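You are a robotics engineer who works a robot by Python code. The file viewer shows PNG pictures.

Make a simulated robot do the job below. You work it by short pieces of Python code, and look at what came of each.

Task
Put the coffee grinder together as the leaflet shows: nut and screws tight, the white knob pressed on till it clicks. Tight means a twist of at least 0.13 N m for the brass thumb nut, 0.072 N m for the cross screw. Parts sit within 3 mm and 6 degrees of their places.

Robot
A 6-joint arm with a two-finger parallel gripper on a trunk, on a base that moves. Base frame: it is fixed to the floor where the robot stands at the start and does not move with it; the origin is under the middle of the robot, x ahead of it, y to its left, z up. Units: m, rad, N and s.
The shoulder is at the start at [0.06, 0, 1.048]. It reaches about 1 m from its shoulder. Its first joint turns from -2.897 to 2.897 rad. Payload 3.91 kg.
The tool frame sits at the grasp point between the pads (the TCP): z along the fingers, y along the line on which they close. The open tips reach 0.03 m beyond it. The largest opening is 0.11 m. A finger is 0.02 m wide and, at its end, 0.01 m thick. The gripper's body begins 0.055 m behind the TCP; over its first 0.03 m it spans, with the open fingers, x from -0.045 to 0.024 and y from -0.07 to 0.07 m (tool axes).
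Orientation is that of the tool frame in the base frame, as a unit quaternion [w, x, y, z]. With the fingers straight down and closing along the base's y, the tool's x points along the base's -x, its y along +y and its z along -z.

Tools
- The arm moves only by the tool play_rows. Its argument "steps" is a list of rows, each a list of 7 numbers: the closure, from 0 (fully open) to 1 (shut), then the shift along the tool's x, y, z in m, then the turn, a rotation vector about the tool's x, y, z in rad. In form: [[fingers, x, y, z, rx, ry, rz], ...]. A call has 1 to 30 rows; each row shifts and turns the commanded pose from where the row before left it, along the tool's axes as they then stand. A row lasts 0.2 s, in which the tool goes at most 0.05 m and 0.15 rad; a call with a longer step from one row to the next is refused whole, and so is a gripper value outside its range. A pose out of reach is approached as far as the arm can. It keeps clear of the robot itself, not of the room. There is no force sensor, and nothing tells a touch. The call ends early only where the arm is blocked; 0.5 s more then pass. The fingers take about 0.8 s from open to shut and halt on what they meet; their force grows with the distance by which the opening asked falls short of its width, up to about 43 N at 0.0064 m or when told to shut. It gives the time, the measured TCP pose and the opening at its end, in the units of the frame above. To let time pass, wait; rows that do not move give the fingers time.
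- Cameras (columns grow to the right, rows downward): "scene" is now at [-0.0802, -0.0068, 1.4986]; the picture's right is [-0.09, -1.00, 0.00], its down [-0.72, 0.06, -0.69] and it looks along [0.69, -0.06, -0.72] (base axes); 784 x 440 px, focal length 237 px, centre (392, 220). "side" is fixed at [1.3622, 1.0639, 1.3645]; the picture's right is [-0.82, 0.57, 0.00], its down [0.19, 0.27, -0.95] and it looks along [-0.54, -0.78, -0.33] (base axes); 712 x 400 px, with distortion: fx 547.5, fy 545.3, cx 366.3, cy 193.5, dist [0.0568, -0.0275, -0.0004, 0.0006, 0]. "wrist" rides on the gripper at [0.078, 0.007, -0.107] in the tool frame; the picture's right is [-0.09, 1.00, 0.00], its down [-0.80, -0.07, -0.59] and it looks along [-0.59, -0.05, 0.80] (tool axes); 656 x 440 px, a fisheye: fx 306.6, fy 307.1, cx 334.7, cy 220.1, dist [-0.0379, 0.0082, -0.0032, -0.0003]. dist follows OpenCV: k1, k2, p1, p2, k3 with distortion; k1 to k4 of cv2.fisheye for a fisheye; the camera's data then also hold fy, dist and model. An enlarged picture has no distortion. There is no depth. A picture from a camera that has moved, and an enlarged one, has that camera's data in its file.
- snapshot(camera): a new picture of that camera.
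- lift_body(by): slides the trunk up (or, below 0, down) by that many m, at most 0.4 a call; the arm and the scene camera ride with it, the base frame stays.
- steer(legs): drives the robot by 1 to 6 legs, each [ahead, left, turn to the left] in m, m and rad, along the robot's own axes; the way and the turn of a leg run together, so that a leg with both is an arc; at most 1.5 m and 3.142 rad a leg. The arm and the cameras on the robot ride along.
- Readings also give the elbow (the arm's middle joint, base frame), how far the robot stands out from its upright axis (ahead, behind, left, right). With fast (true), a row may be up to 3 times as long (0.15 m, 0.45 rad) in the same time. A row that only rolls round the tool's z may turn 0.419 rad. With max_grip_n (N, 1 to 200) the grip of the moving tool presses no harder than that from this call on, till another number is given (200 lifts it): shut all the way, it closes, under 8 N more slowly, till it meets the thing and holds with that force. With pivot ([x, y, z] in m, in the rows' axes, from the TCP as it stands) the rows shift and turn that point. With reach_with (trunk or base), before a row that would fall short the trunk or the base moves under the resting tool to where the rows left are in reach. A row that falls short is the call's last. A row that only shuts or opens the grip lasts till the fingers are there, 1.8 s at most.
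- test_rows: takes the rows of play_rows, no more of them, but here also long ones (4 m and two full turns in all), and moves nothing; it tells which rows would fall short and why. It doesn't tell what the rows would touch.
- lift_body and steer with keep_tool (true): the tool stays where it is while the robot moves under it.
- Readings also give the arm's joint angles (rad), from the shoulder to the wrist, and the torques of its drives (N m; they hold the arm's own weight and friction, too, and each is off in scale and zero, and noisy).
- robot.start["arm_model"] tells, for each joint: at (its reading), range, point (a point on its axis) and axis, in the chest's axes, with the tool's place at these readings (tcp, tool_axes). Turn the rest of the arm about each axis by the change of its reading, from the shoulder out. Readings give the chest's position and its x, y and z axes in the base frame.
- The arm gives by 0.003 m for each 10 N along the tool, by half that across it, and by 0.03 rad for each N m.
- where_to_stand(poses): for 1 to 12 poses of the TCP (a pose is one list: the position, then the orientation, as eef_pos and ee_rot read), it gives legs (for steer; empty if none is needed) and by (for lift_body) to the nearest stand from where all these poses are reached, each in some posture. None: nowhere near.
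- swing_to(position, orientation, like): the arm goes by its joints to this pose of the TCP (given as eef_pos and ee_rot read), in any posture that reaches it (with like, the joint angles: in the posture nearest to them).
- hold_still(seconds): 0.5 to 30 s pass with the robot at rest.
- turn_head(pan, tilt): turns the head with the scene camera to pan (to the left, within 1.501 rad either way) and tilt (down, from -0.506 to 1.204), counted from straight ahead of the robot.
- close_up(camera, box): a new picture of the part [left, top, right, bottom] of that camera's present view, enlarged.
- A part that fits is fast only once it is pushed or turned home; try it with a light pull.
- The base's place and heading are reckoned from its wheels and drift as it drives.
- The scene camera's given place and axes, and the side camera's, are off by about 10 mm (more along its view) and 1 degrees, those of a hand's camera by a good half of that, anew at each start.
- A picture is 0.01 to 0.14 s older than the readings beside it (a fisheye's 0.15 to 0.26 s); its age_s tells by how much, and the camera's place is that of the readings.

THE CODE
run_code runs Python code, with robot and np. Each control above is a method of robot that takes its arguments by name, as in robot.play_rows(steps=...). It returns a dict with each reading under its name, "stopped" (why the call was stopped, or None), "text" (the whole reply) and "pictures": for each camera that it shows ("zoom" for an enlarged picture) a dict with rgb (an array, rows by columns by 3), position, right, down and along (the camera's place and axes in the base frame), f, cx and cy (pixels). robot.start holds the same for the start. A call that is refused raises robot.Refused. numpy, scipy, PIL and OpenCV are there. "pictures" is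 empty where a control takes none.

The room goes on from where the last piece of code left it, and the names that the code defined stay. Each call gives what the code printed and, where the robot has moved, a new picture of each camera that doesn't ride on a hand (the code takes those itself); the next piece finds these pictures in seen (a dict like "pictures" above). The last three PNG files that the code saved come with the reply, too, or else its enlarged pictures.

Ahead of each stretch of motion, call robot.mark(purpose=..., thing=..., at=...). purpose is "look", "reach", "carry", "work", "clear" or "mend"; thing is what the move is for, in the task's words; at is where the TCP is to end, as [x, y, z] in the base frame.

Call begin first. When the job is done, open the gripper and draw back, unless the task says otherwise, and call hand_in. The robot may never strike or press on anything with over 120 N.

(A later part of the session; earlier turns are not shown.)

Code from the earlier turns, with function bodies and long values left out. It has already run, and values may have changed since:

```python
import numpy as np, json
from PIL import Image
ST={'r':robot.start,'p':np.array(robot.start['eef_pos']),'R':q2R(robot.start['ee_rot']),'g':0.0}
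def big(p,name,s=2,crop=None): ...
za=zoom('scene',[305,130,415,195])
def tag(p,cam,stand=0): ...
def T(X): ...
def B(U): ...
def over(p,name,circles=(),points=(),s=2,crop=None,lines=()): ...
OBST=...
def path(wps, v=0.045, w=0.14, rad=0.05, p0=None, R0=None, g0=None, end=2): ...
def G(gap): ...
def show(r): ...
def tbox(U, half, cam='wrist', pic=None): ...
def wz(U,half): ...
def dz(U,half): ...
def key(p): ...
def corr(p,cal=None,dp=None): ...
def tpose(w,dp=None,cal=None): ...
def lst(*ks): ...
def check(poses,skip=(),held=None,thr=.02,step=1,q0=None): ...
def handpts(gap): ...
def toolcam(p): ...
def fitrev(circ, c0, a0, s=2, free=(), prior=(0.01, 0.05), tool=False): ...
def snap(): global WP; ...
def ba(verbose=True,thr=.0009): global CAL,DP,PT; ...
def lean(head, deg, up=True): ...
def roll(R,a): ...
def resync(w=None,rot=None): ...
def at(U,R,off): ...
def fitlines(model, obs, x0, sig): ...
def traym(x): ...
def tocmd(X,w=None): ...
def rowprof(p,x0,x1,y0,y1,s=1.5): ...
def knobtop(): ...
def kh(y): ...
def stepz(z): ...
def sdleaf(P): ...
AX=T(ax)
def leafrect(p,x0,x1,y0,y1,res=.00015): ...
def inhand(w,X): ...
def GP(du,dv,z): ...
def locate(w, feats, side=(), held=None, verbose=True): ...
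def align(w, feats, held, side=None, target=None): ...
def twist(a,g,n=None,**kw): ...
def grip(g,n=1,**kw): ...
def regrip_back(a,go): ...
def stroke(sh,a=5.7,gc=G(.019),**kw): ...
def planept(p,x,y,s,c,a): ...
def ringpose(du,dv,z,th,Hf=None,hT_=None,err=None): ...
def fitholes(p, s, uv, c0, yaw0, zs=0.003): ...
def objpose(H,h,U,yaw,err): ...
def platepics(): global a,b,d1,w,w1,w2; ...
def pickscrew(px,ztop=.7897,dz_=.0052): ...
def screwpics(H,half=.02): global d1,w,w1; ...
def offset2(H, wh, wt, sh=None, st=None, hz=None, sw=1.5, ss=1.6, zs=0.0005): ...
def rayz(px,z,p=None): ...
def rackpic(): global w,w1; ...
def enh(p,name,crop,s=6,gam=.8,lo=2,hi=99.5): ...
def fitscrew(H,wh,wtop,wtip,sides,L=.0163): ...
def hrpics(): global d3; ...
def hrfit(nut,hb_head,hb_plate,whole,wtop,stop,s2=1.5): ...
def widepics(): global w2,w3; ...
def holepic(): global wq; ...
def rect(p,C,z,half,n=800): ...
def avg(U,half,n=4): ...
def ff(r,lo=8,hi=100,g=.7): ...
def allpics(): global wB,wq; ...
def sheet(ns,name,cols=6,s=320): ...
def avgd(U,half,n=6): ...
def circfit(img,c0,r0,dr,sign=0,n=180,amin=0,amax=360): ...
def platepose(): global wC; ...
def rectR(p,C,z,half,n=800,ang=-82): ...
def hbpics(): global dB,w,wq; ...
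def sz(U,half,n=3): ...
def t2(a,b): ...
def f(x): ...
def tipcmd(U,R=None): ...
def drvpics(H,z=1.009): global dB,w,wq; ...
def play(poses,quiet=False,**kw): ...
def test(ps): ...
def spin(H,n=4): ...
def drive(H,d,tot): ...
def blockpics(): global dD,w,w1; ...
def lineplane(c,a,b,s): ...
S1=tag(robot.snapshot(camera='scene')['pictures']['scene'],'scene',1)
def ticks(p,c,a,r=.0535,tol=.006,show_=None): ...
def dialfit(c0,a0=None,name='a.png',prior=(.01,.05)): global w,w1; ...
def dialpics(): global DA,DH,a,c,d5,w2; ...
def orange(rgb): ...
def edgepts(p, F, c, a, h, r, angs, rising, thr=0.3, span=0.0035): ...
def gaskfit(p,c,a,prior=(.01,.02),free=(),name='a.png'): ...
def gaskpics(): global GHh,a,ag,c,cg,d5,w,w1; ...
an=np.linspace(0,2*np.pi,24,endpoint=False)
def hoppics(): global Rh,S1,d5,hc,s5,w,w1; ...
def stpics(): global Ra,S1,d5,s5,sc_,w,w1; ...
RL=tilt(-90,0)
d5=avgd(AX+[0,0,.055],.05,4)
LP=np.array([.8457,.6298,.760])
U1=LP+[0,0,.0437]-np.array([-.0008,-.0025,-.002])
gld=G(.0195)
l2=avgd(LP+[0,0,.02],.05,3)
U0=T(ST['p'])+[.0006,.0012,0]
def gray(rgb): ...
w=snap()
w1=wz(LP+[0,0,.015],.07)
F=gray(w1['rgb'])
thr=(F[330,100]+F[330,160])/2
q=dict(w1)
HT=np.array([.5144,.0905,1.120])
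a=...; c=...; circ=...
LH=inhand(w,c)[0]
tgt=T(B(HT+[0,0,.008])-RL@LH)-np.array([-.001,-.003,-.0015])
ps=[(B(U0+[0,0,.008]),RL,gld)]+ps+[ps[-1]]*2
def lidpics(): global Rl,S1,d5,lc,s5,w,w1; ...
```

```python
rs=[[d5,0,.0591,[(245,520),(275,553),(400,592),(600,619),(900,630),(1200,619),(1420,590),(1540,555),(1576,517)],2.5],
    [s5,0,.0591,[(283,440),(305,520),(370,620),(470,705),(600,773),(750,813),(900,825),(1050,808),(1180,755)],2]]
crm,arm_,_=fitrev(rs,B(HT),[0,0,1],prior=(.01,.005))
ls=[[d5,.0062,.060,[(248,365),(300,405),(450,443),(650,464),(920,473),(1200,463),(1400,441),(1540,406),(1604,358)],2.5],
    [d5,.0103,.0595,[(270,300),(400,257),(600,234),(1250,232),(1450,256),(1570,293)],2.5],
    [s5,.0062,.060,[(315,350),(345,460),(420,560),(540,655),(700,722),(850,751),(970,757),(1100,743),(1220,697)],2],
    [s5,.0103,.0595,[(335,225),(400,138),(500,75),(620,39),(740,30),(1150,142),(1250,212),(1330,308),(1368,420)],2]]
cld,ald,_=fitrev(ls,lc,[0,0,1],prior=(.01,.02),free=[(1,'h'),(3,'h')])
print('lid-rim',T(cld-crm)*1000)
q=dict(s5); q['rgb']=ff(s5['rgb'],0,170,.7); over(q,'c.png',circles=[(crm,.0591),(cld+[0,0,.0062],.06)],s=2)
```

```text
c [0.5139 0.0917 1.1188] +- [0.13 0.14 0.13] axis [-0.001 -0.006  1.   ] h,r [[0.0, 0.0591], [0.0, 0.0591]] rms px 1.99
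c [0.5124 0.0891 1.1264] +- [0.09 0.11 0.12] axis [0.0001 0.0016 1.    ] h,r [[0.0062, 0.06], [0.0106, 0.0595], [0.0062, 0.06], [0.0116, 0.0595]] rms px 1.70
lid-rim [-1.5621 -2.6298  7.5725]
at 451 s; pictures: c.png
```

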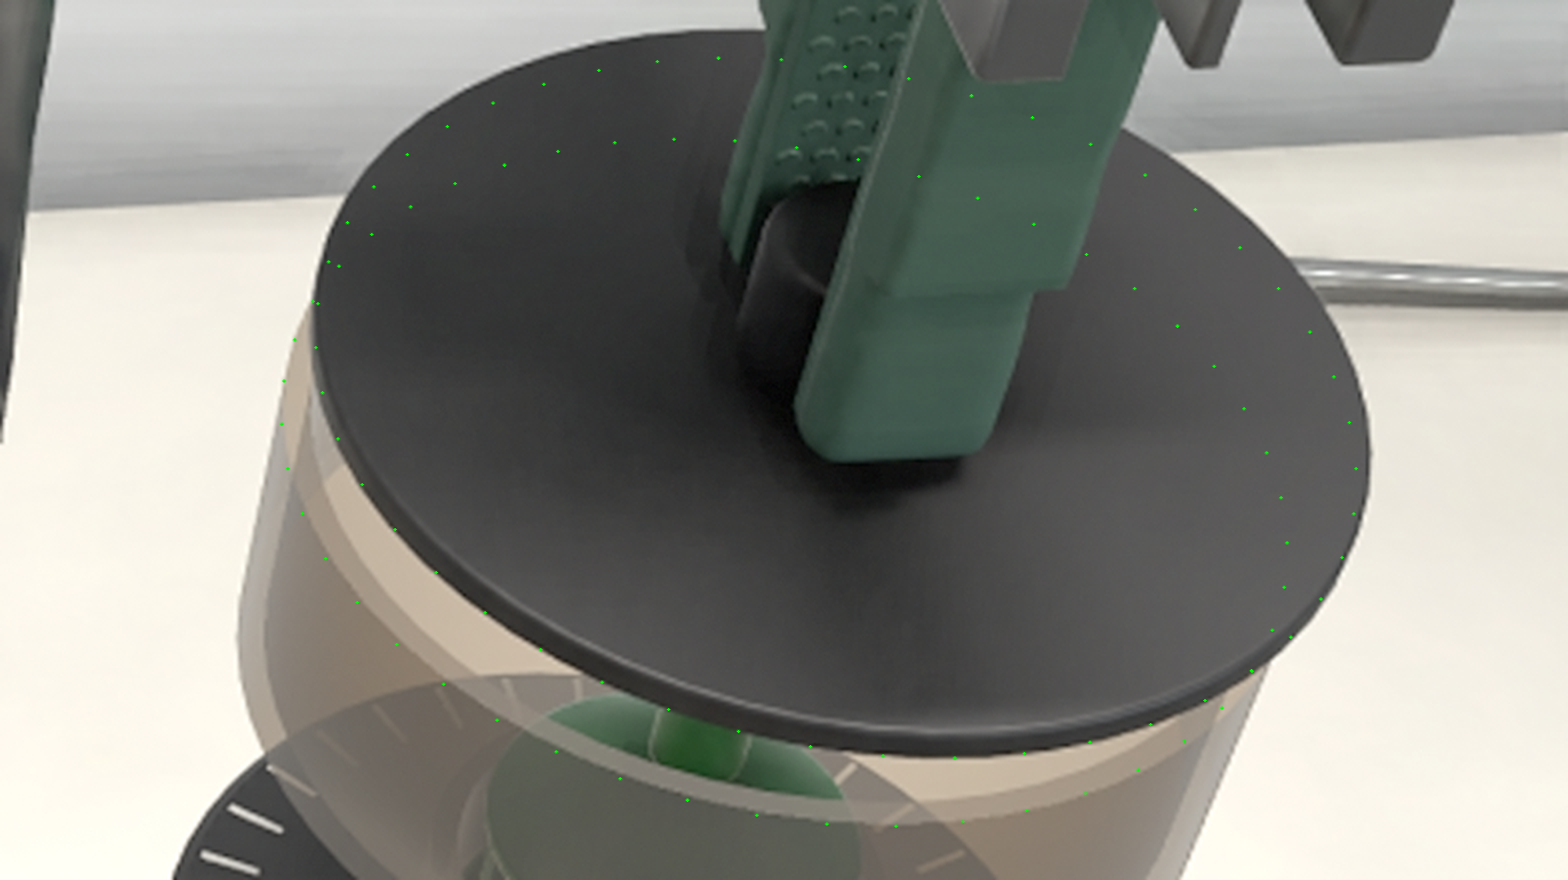

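```python
U0=T(ST['p']); U1=U0+[.0012,.0016,-.0065]
ps=[(B(U0+(U1-U0)*np.array([min(1,f*2),min(1,f*2),f])),RL,gld) for f in (.35,.7,1,1,1)]
r=play(ps); lidpics()
q=dict(s5); q['rgb']=ff(s5['rgb'],0,170,.7); over(q,'c.png',circles=[(crm,.0591),(crm+[0,0,.0062+.001],.06),(crm+[0,0,.0116+.001],.0595)],s=2)
```

```text
t 453.0 U [0.5139 0.0914 1.163 ] gap 0.0224 stop None err [-1.3 -1.4 -2.6] rot [0.001 0.002 0.003] chest z 1.1144
  q [0.478, 0.25, 0.0, 1.682, 0.002, 1.211, 1.089] tau [-0.19, -16.08, -0.38, -9.2, -1.0, -0.05, 0.02]
tcp est [0.5139 0.0907 1.1633] read-cam [ 0.   1.5 -0.5] est-cmd [-1.3 -2.1 -2.3] rot [ 0.0009  0.0005 -0.0005]
lid pred [0.5153 0.093  1.1207]
at 453 s; pictures: scene, side, a.png, b.png, c.png
```

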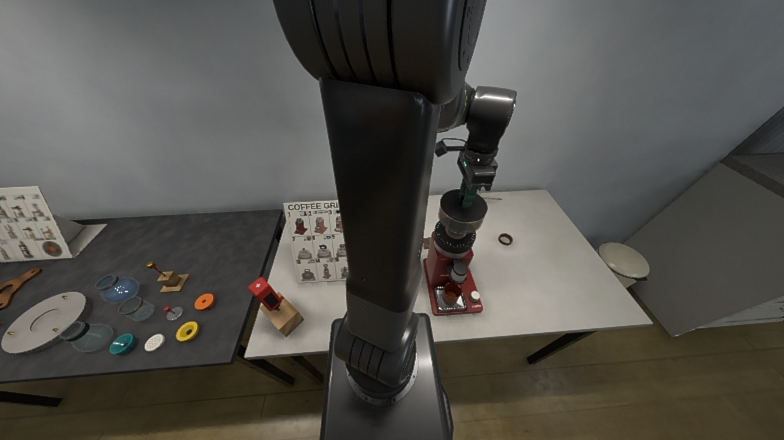

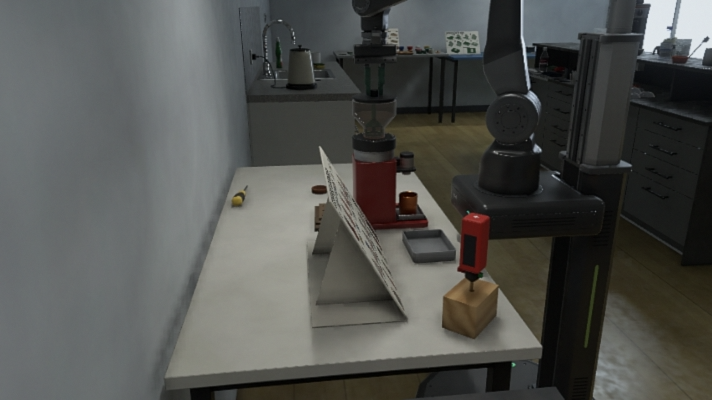

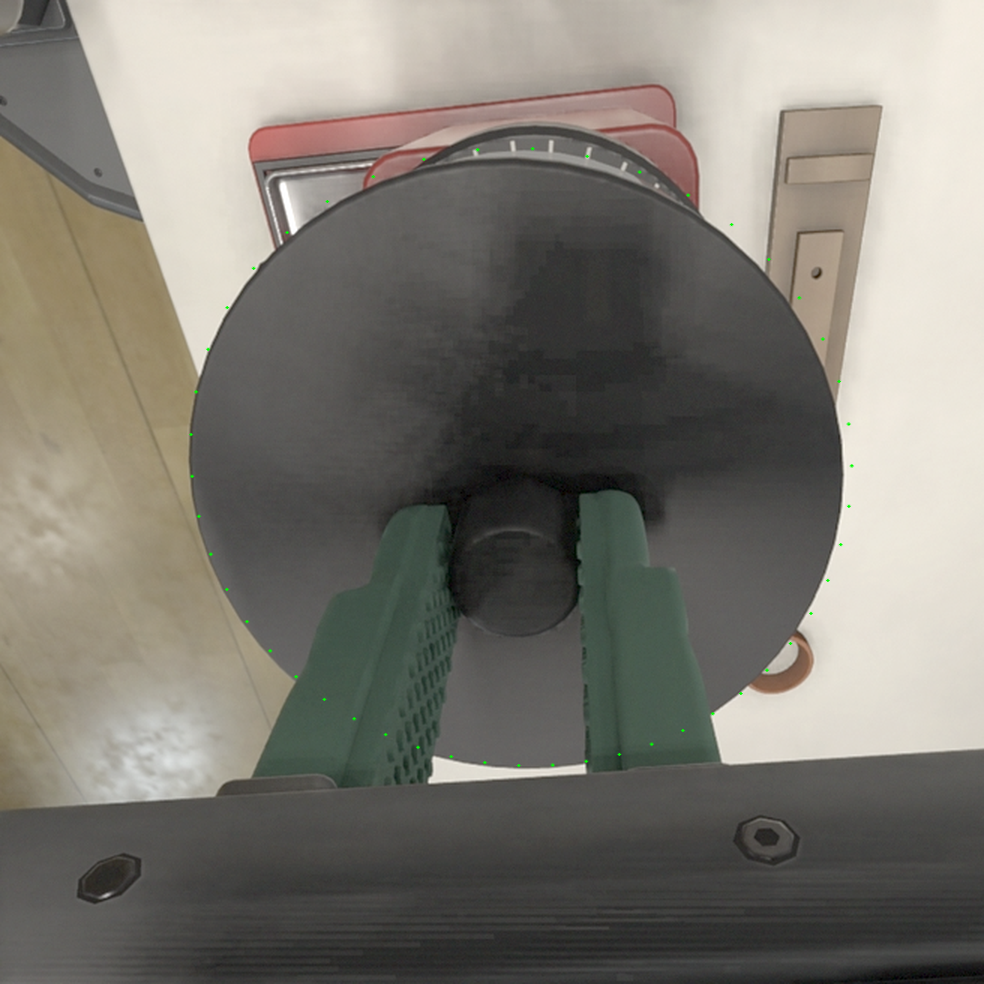

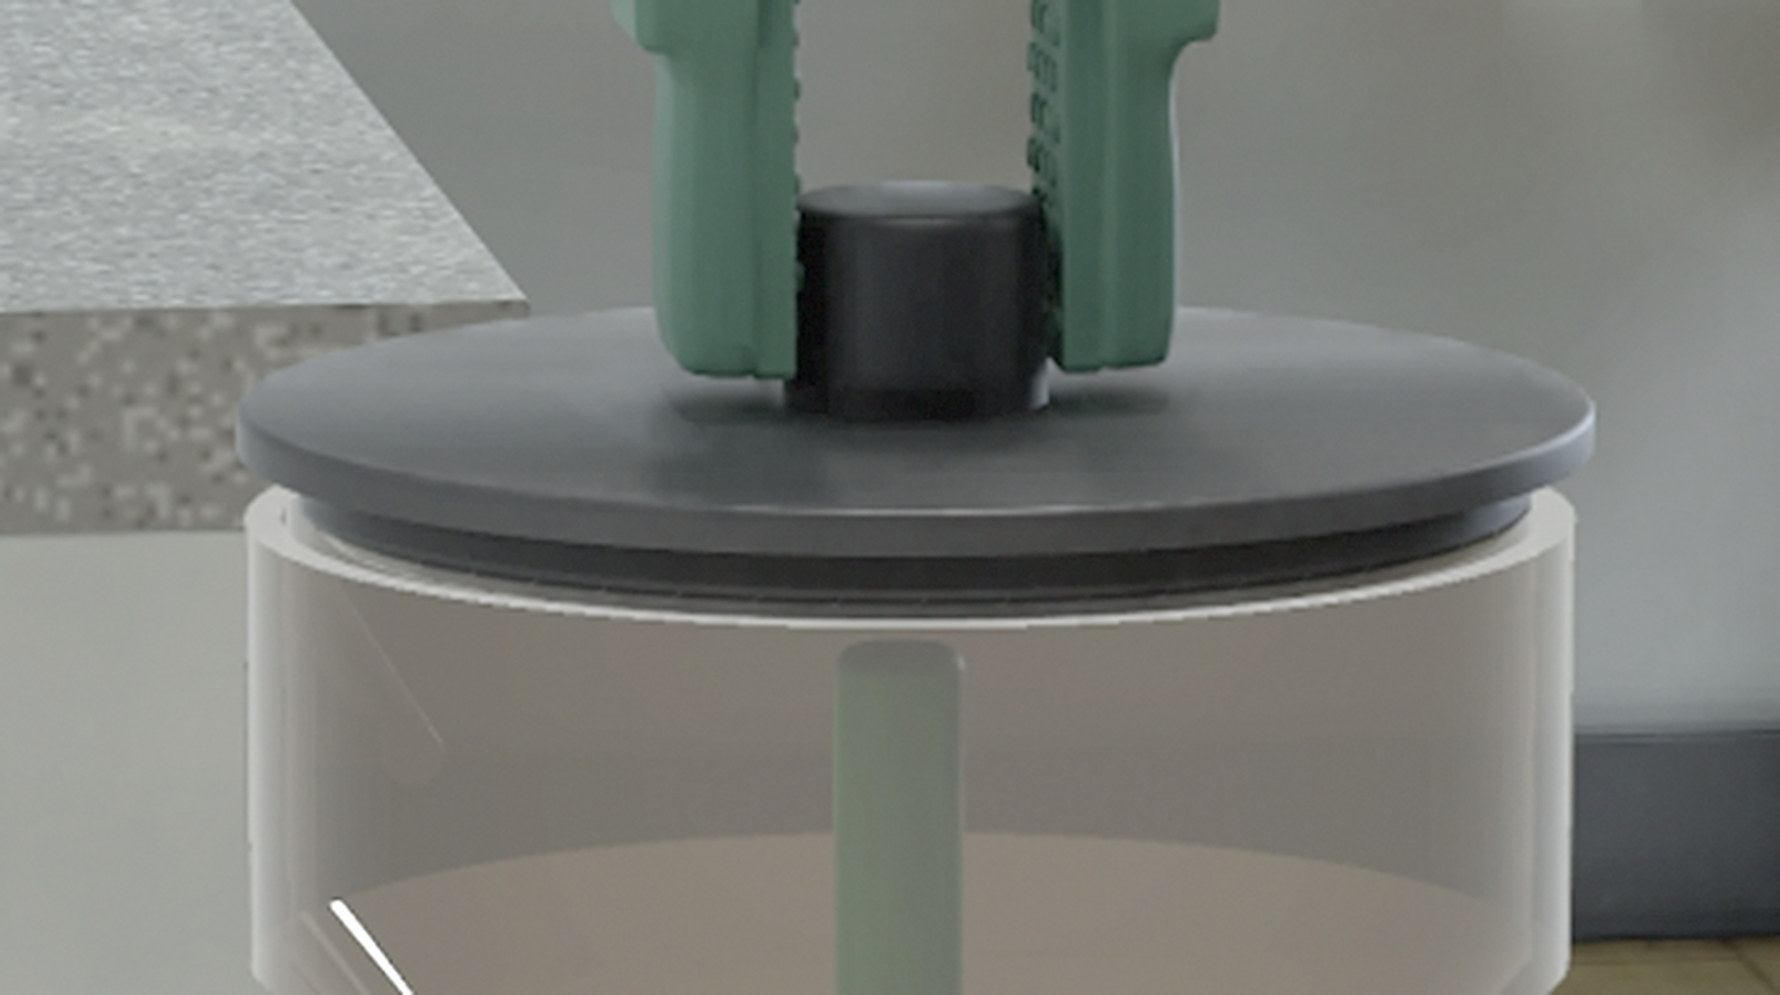

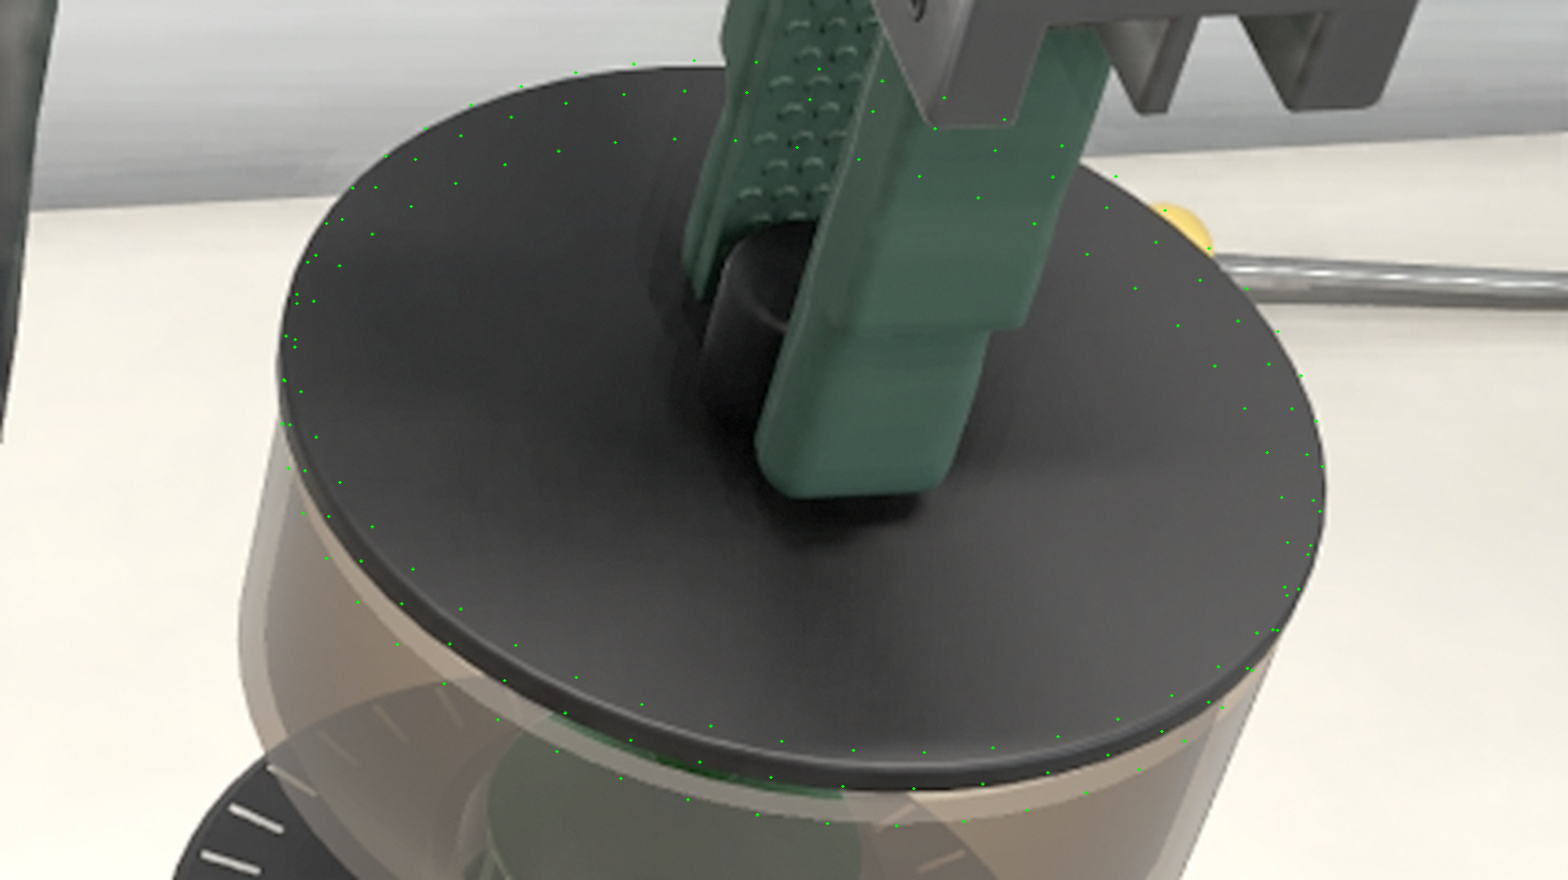

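```python
U0=T(ST['p'])
ps=[(B(U0+d),RL,gld) for d in ([.0003,-.0002,-.0015],[.0003,-.0002,-.004],[.0003,-.0002,-.0066],[.0003,-.0002,-.0066],[.0003,-.0002,-.0066])]
r=play(ps); lidpics()
```

```text
t 454.0 U [0.5135 0.0885 1.1588] gap 0.0224 stop None err [-2.  -4.1 -0.2] rot [0.001 0.002 0.003] chest z 1.1144
  q [0.482, 0.258, 0.0, 1.693, 0.002, 1.192, 1.087] tau [-0.39, -16.61, -0.31, -8.77, -1.13, 0.02, 0.04]
tcp est [0.5132 0.0894 1.1585] read-cam [ 0.6 -1.7  0.7] est-cmd [-2.3 -3.2 -0.6] rot [0.0025 0.0004 0.0011]
lid pred [0.5146 0.0918 1.1158]
at 454 s; pictures: scene, side, a.png, b.png, c.png
```

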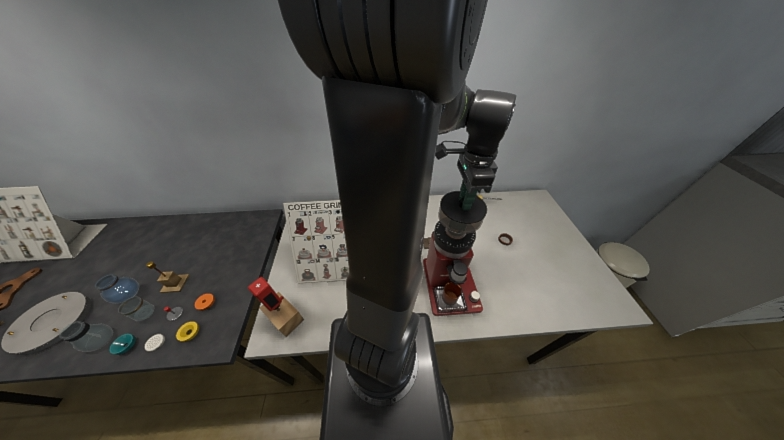

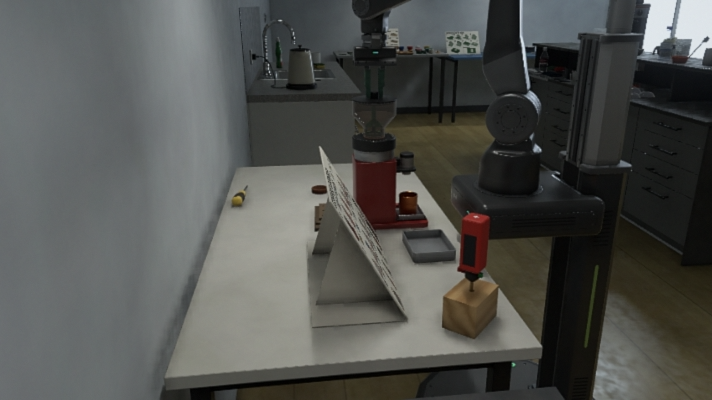

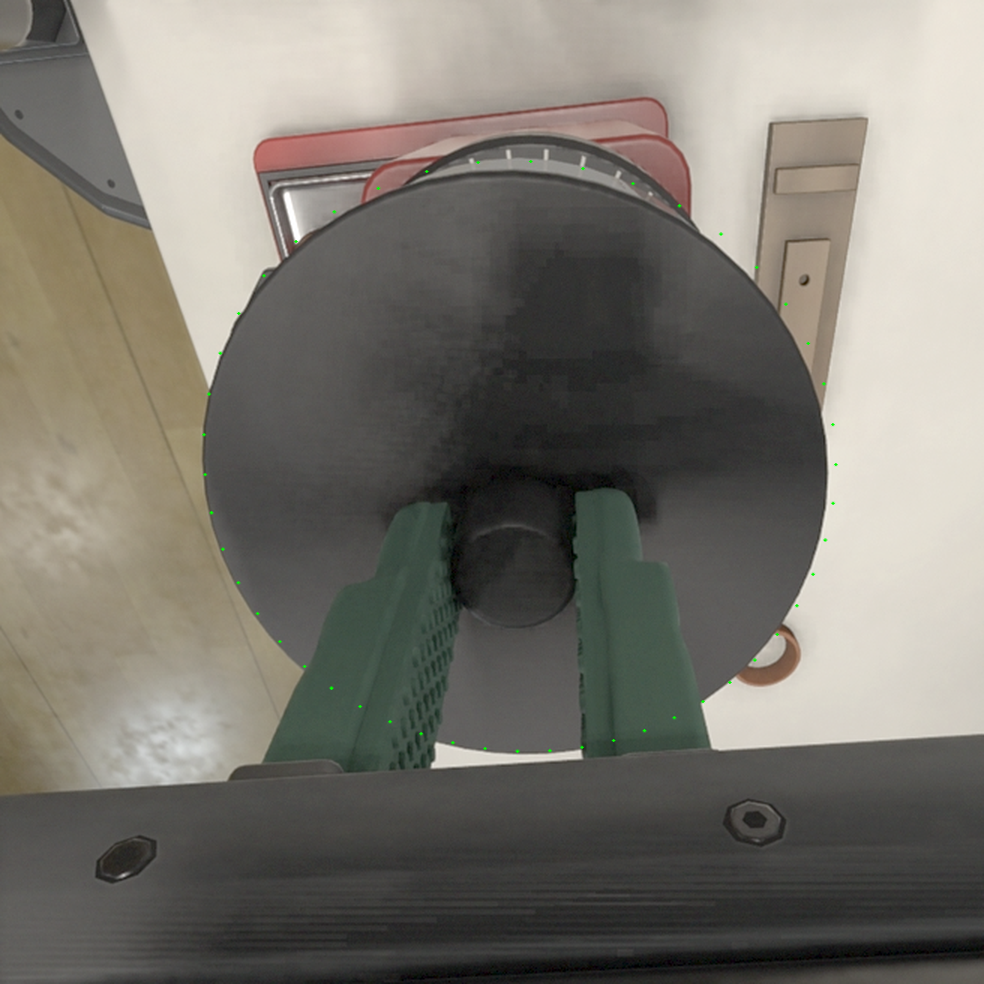

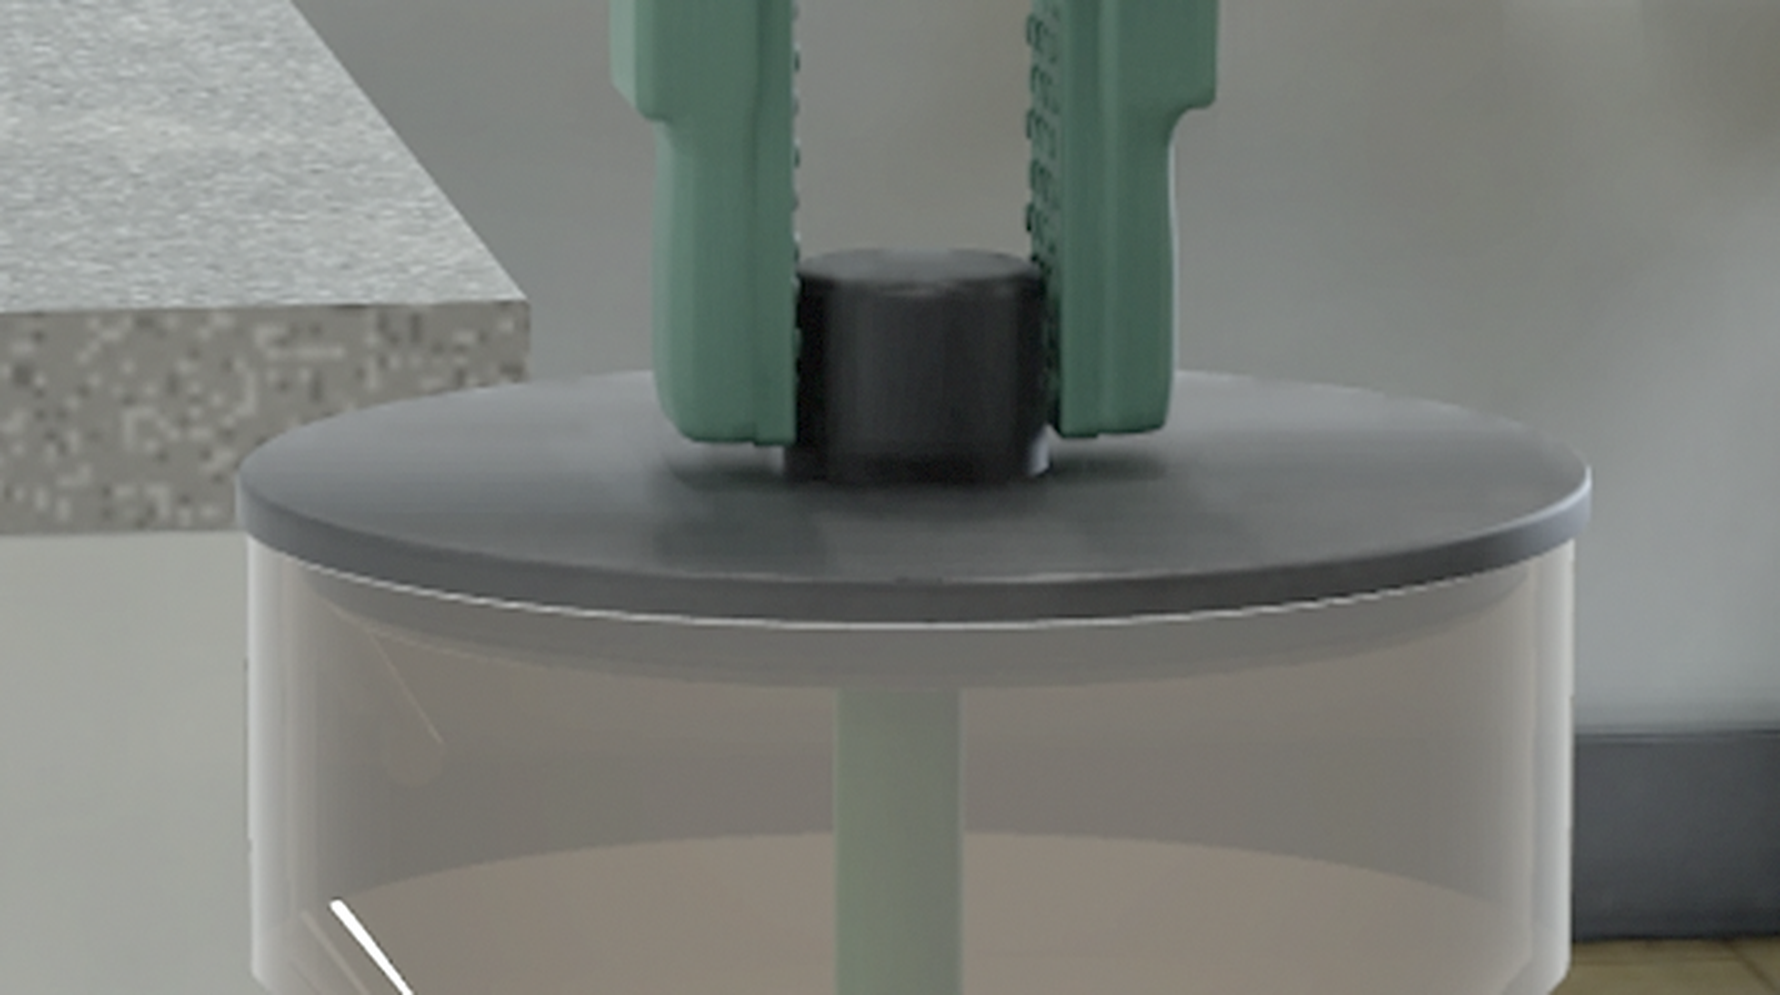

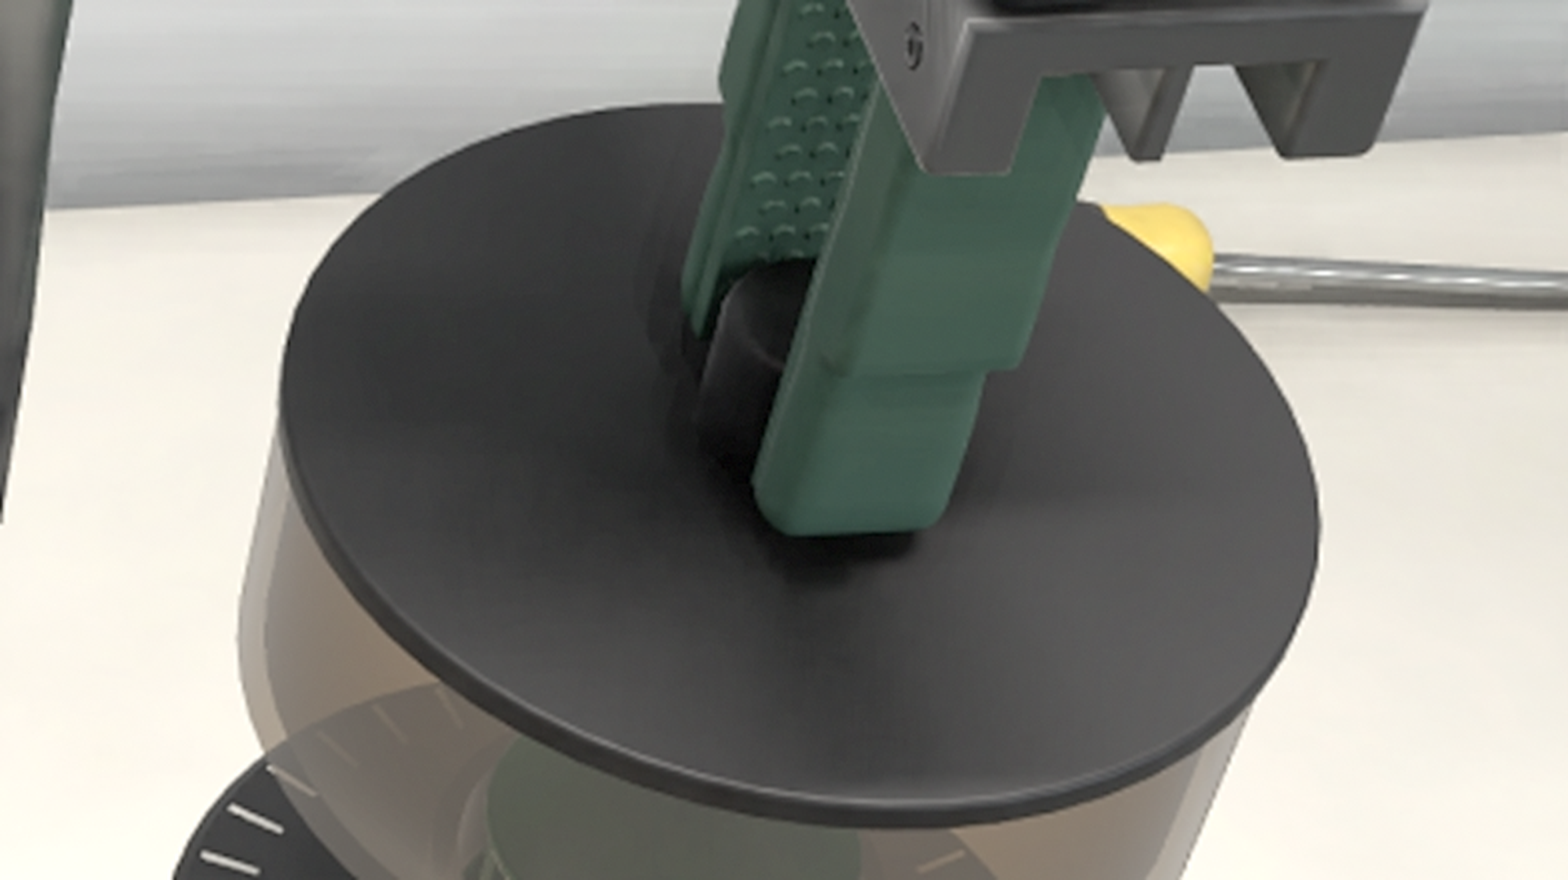

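```python
U0=T(ST['p']); END=np.array([.58,.30,1.25])
robot.mark(purpose='clear',thing='lid',at=B(END).tolist())
ps=[(B(U0+[0,0,.012]),RL,G(.045)),(B(U0+[0,0,.04]),RL,G(.045))]+path([(U0+[0,.01,.075],RL,0.),(END,RL,0.)],v=.046,w=.14,rad=.03,end=3,p0=B(U0+[0,0,.04]))
check(ps,skip=('dial','nut','collar','plate','table','hopper','stopper','lid'),thr=.04); test(ps)
play([(B(U0+[0,0,-.0003]),RL,G(.045))],quiet=True)
r=play(ps+[ps[-1]])
d5=avgd(AX+[0,0,.06],.11,4); q=dict(d5); q['rgb']=ff(d5['rgb'],0,140,.6); over(q,'a.png',s=2.5)
d6=avgd(np.array([.46,.07,.87]),.14,4); q=dict(d6); q['rgb']=ff(d6['rgb'],0,170,.6); over(q,'b.png',s=2.5)
S1=tag(robot.snapshot(camera='scene')['pictures']['scene'],'scene',1); s5=sz(np.array([.48,.08,.96]),.17,4); q=dict(s5); q['rgb']=ff(s5['rgb'],0,190,.7); over(q,'c.png',s=2.3)
```

```text
n 10 close: {} 
 qmin [-0.12  0.12  0.    1.54 -0.    1.23  1.1 ] qmax [ 0.47  0.24  0.    1.67 -0.    1.45  1.69] maxstep 0.11
every row is in reach
t 458.0 U [0.5801 0.2979 1.2476] gap 0.1098 stop None err [ 0.1 -2.1 -2.4] rot [ 0.002 -0.001  0.003] chest z 1.1155
  q [-0.11, 0.145, 0.0, 1.552, 0.002, 1.445, 1.679] tau [-0.01, -13.17, -0.35, -9.91, -1.06, -0.08, 0.0]
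at 458 s; pictures: scene, side, a.png, b.png, c.png
```

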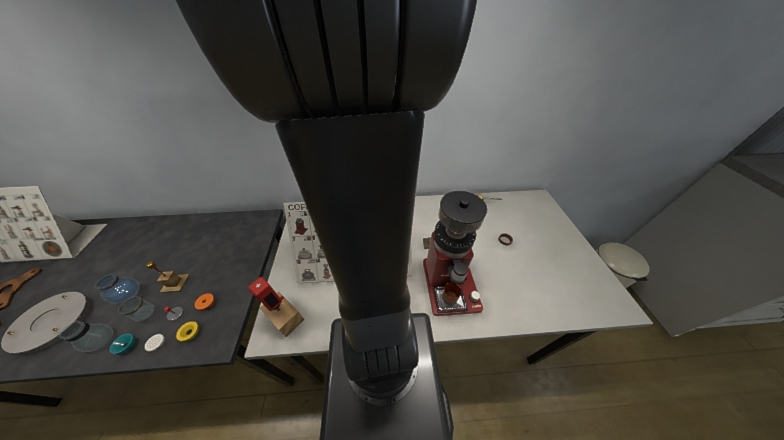

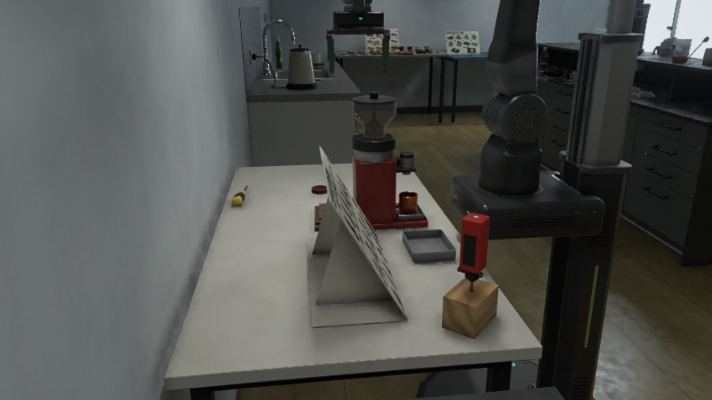

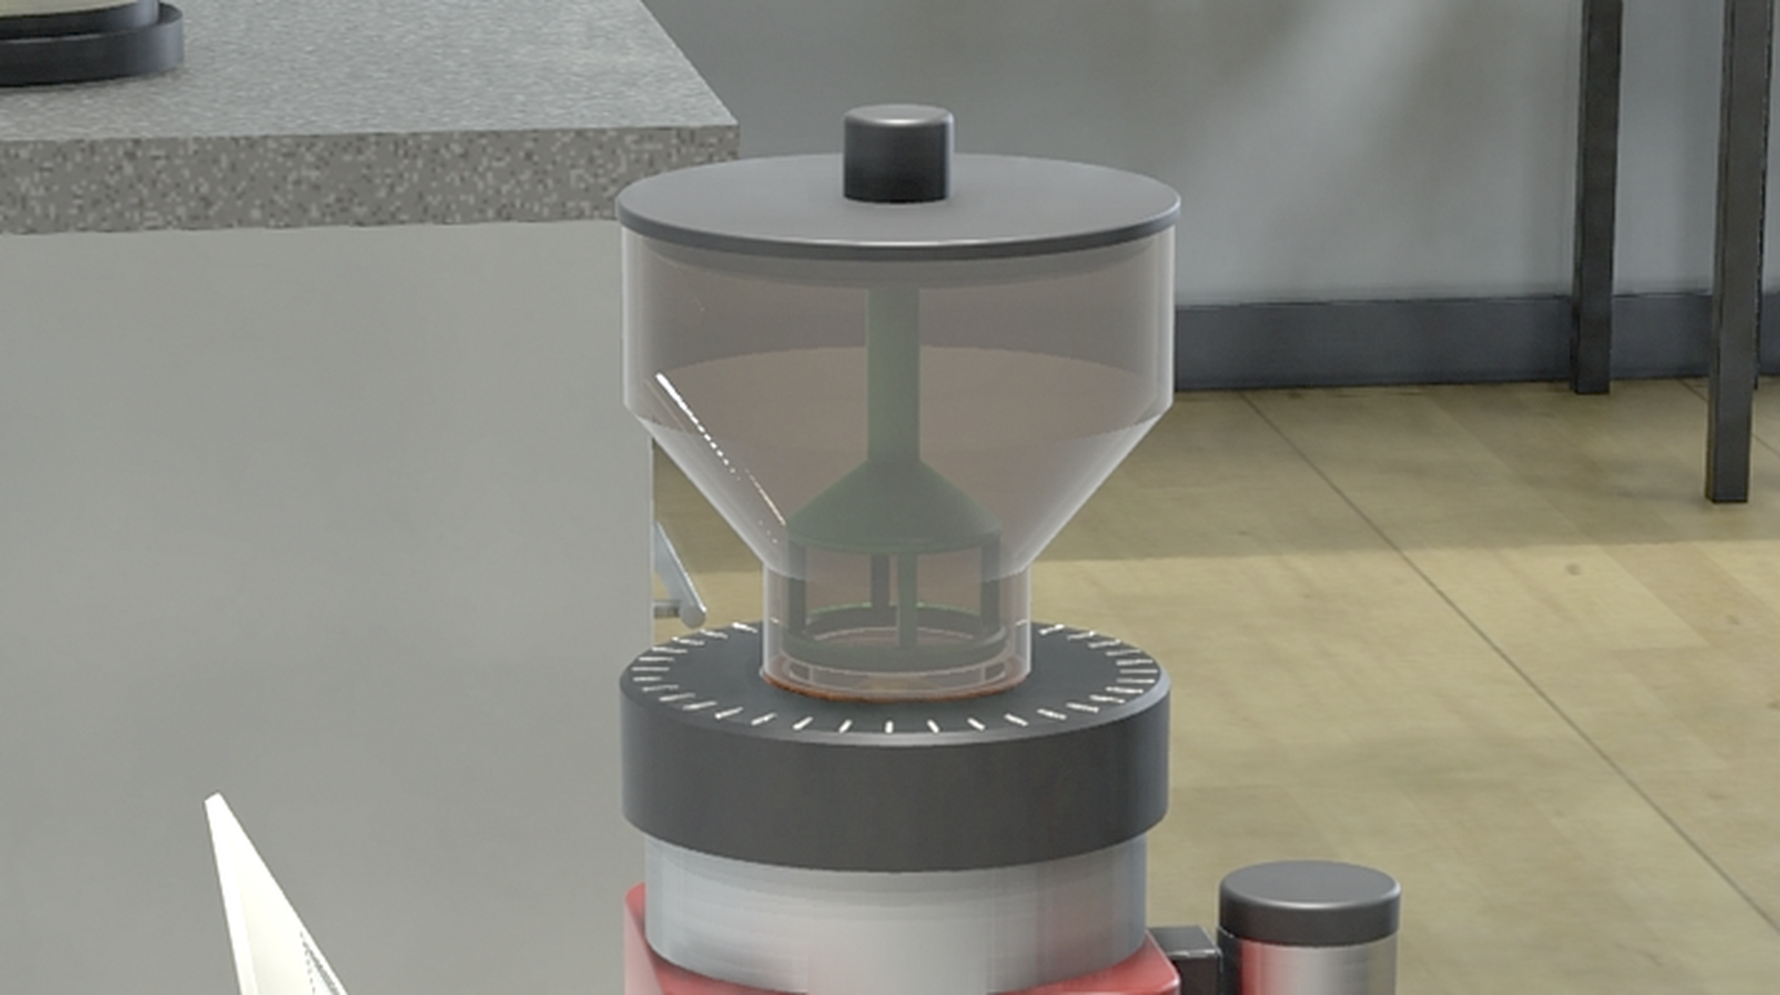

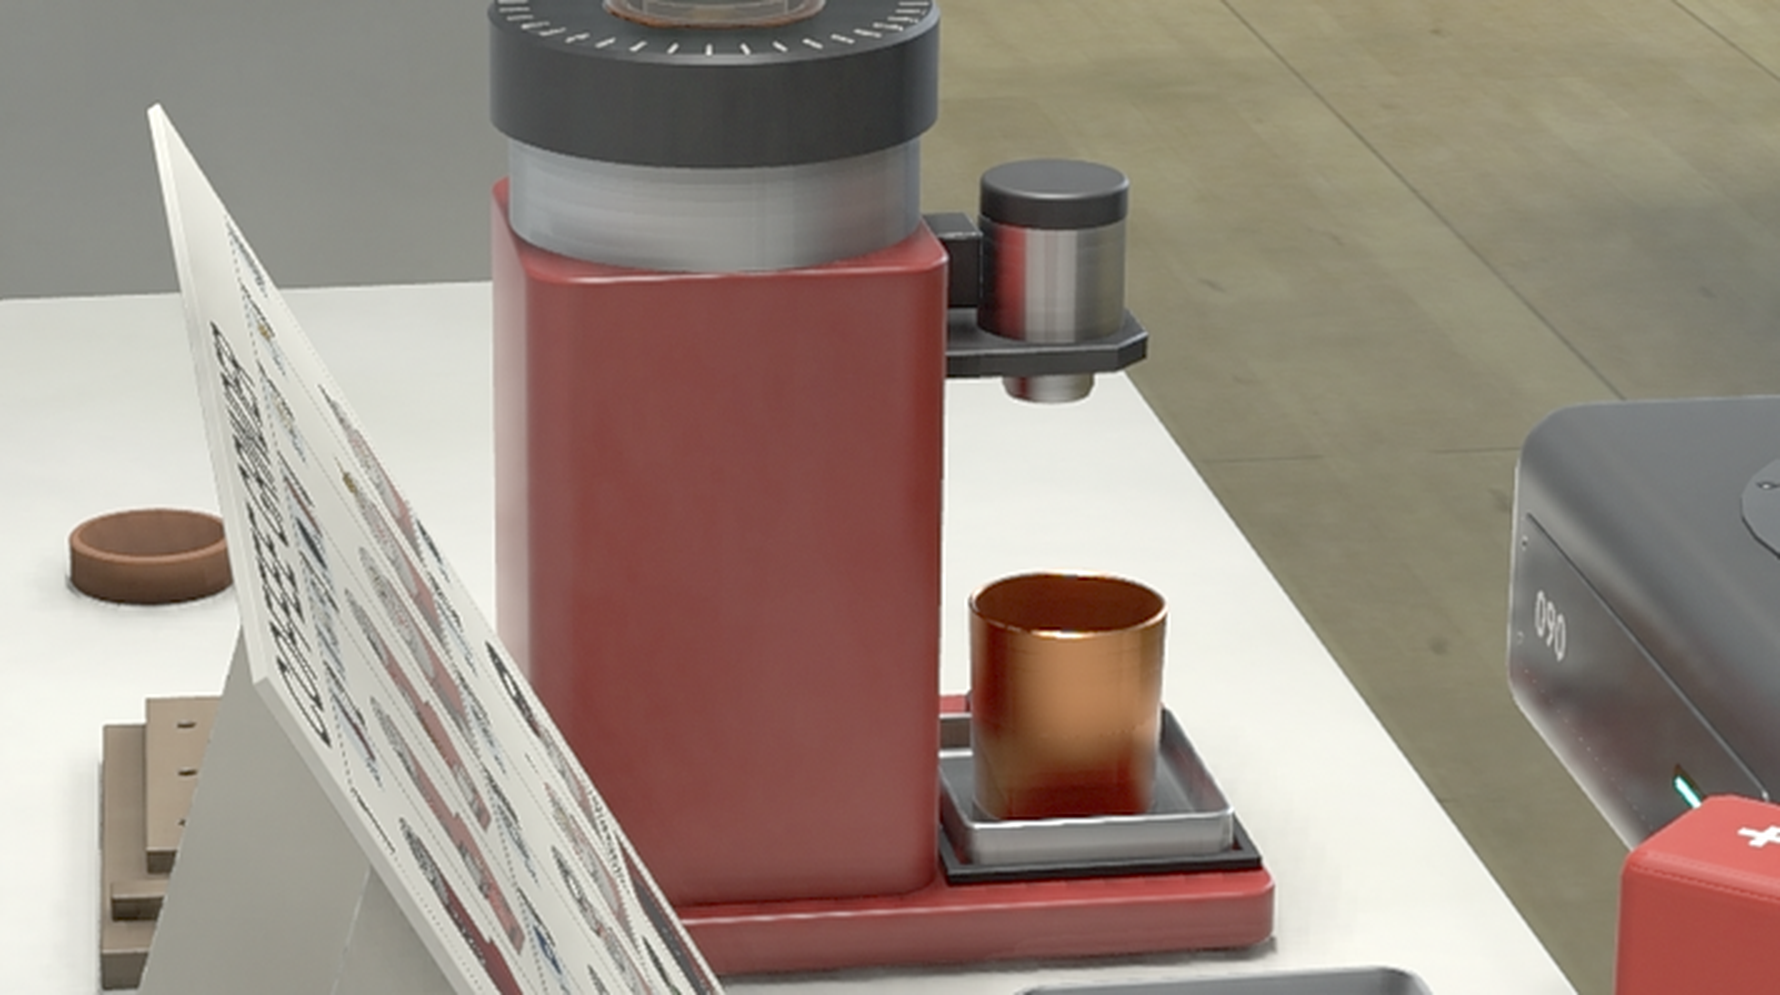

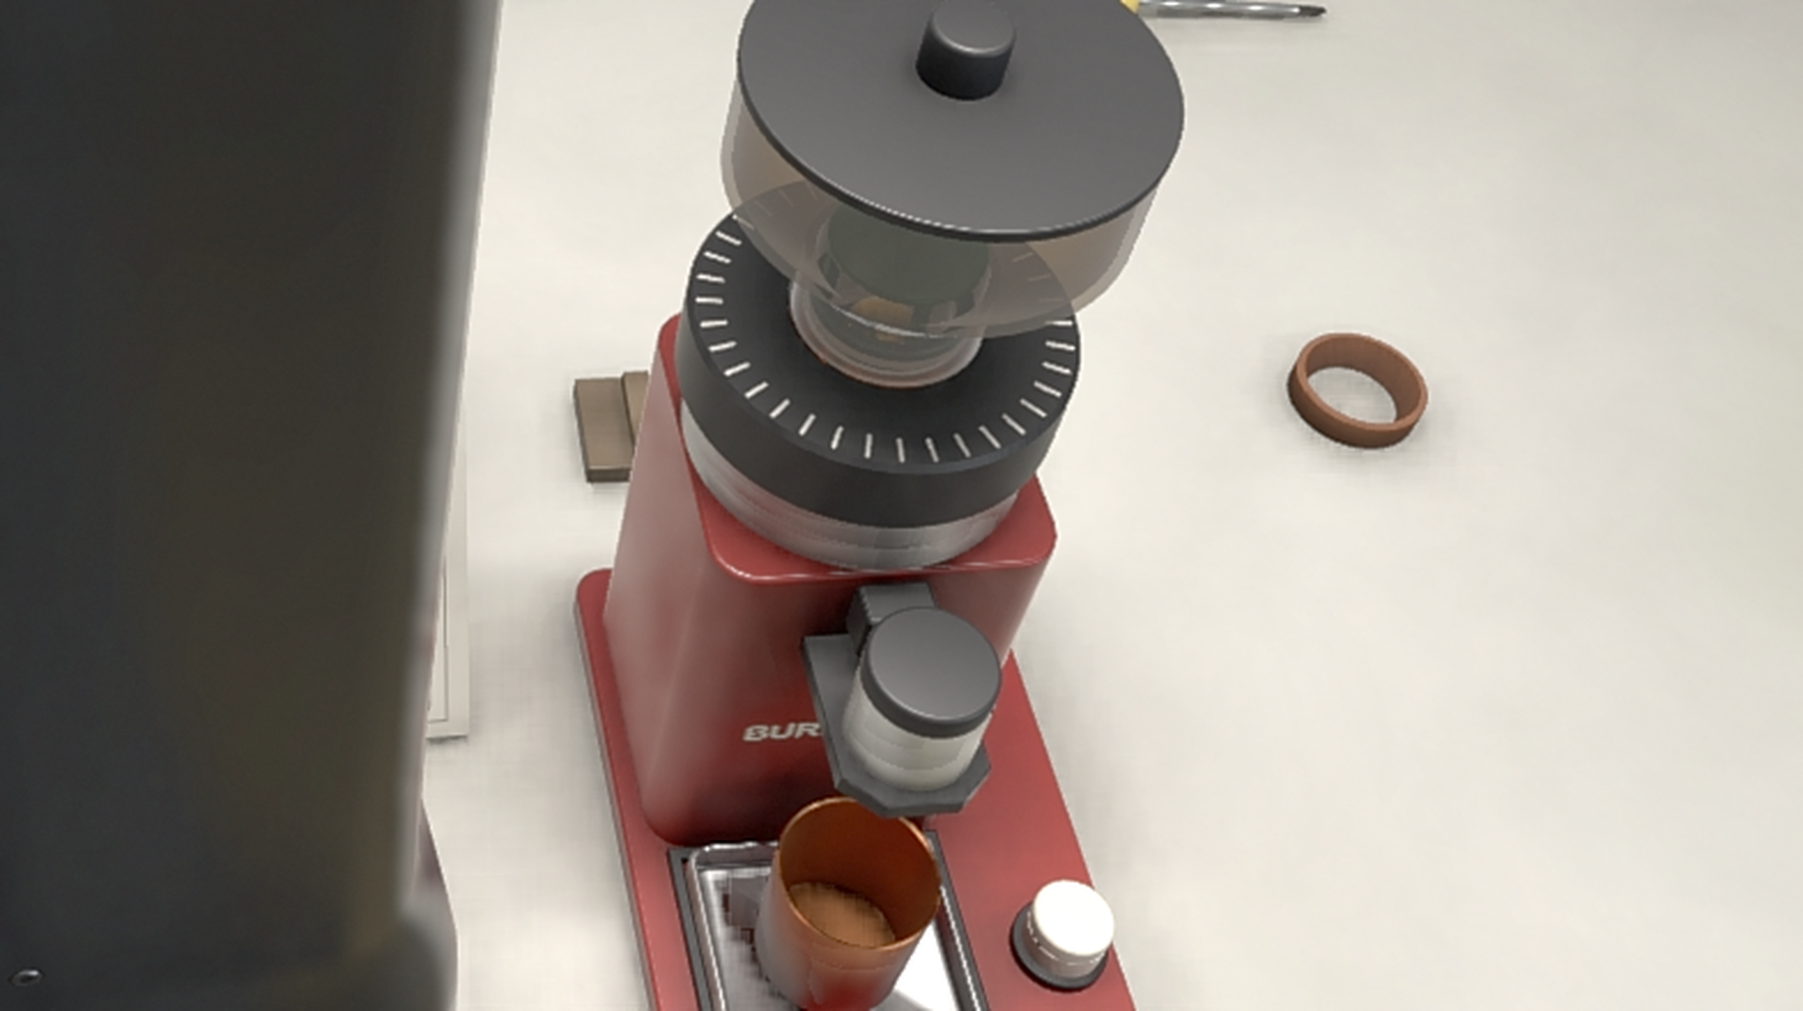

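```python
try:
    im=Image.fromarray(leafrect(za,0,.419,0,.30,res=.00025)); im.save('a.png')
except Exception as e: print(e)
s6=sz(np.array([.42,.065,.81]),.075,4); q=dict(s6); q['rgb']=ff(s6['rgb'],0,200,.7); over(q,'b.png',s=2)
w=snap(); w3=dict(w); w3['rgb']=ff(w['rgb'],0,220,.7); big(w3,'c.png',2)
```

```text
tcp est [0.5792 0.2982 1.2474] read-cam [ 1.7 -0.5  0.5] est-cmd [-0.8 -1.8 -2.6] rot [ 0.0008 -0.0008 -0.0021]
at 458 s; pictures: a.png, b.png, c.png
```

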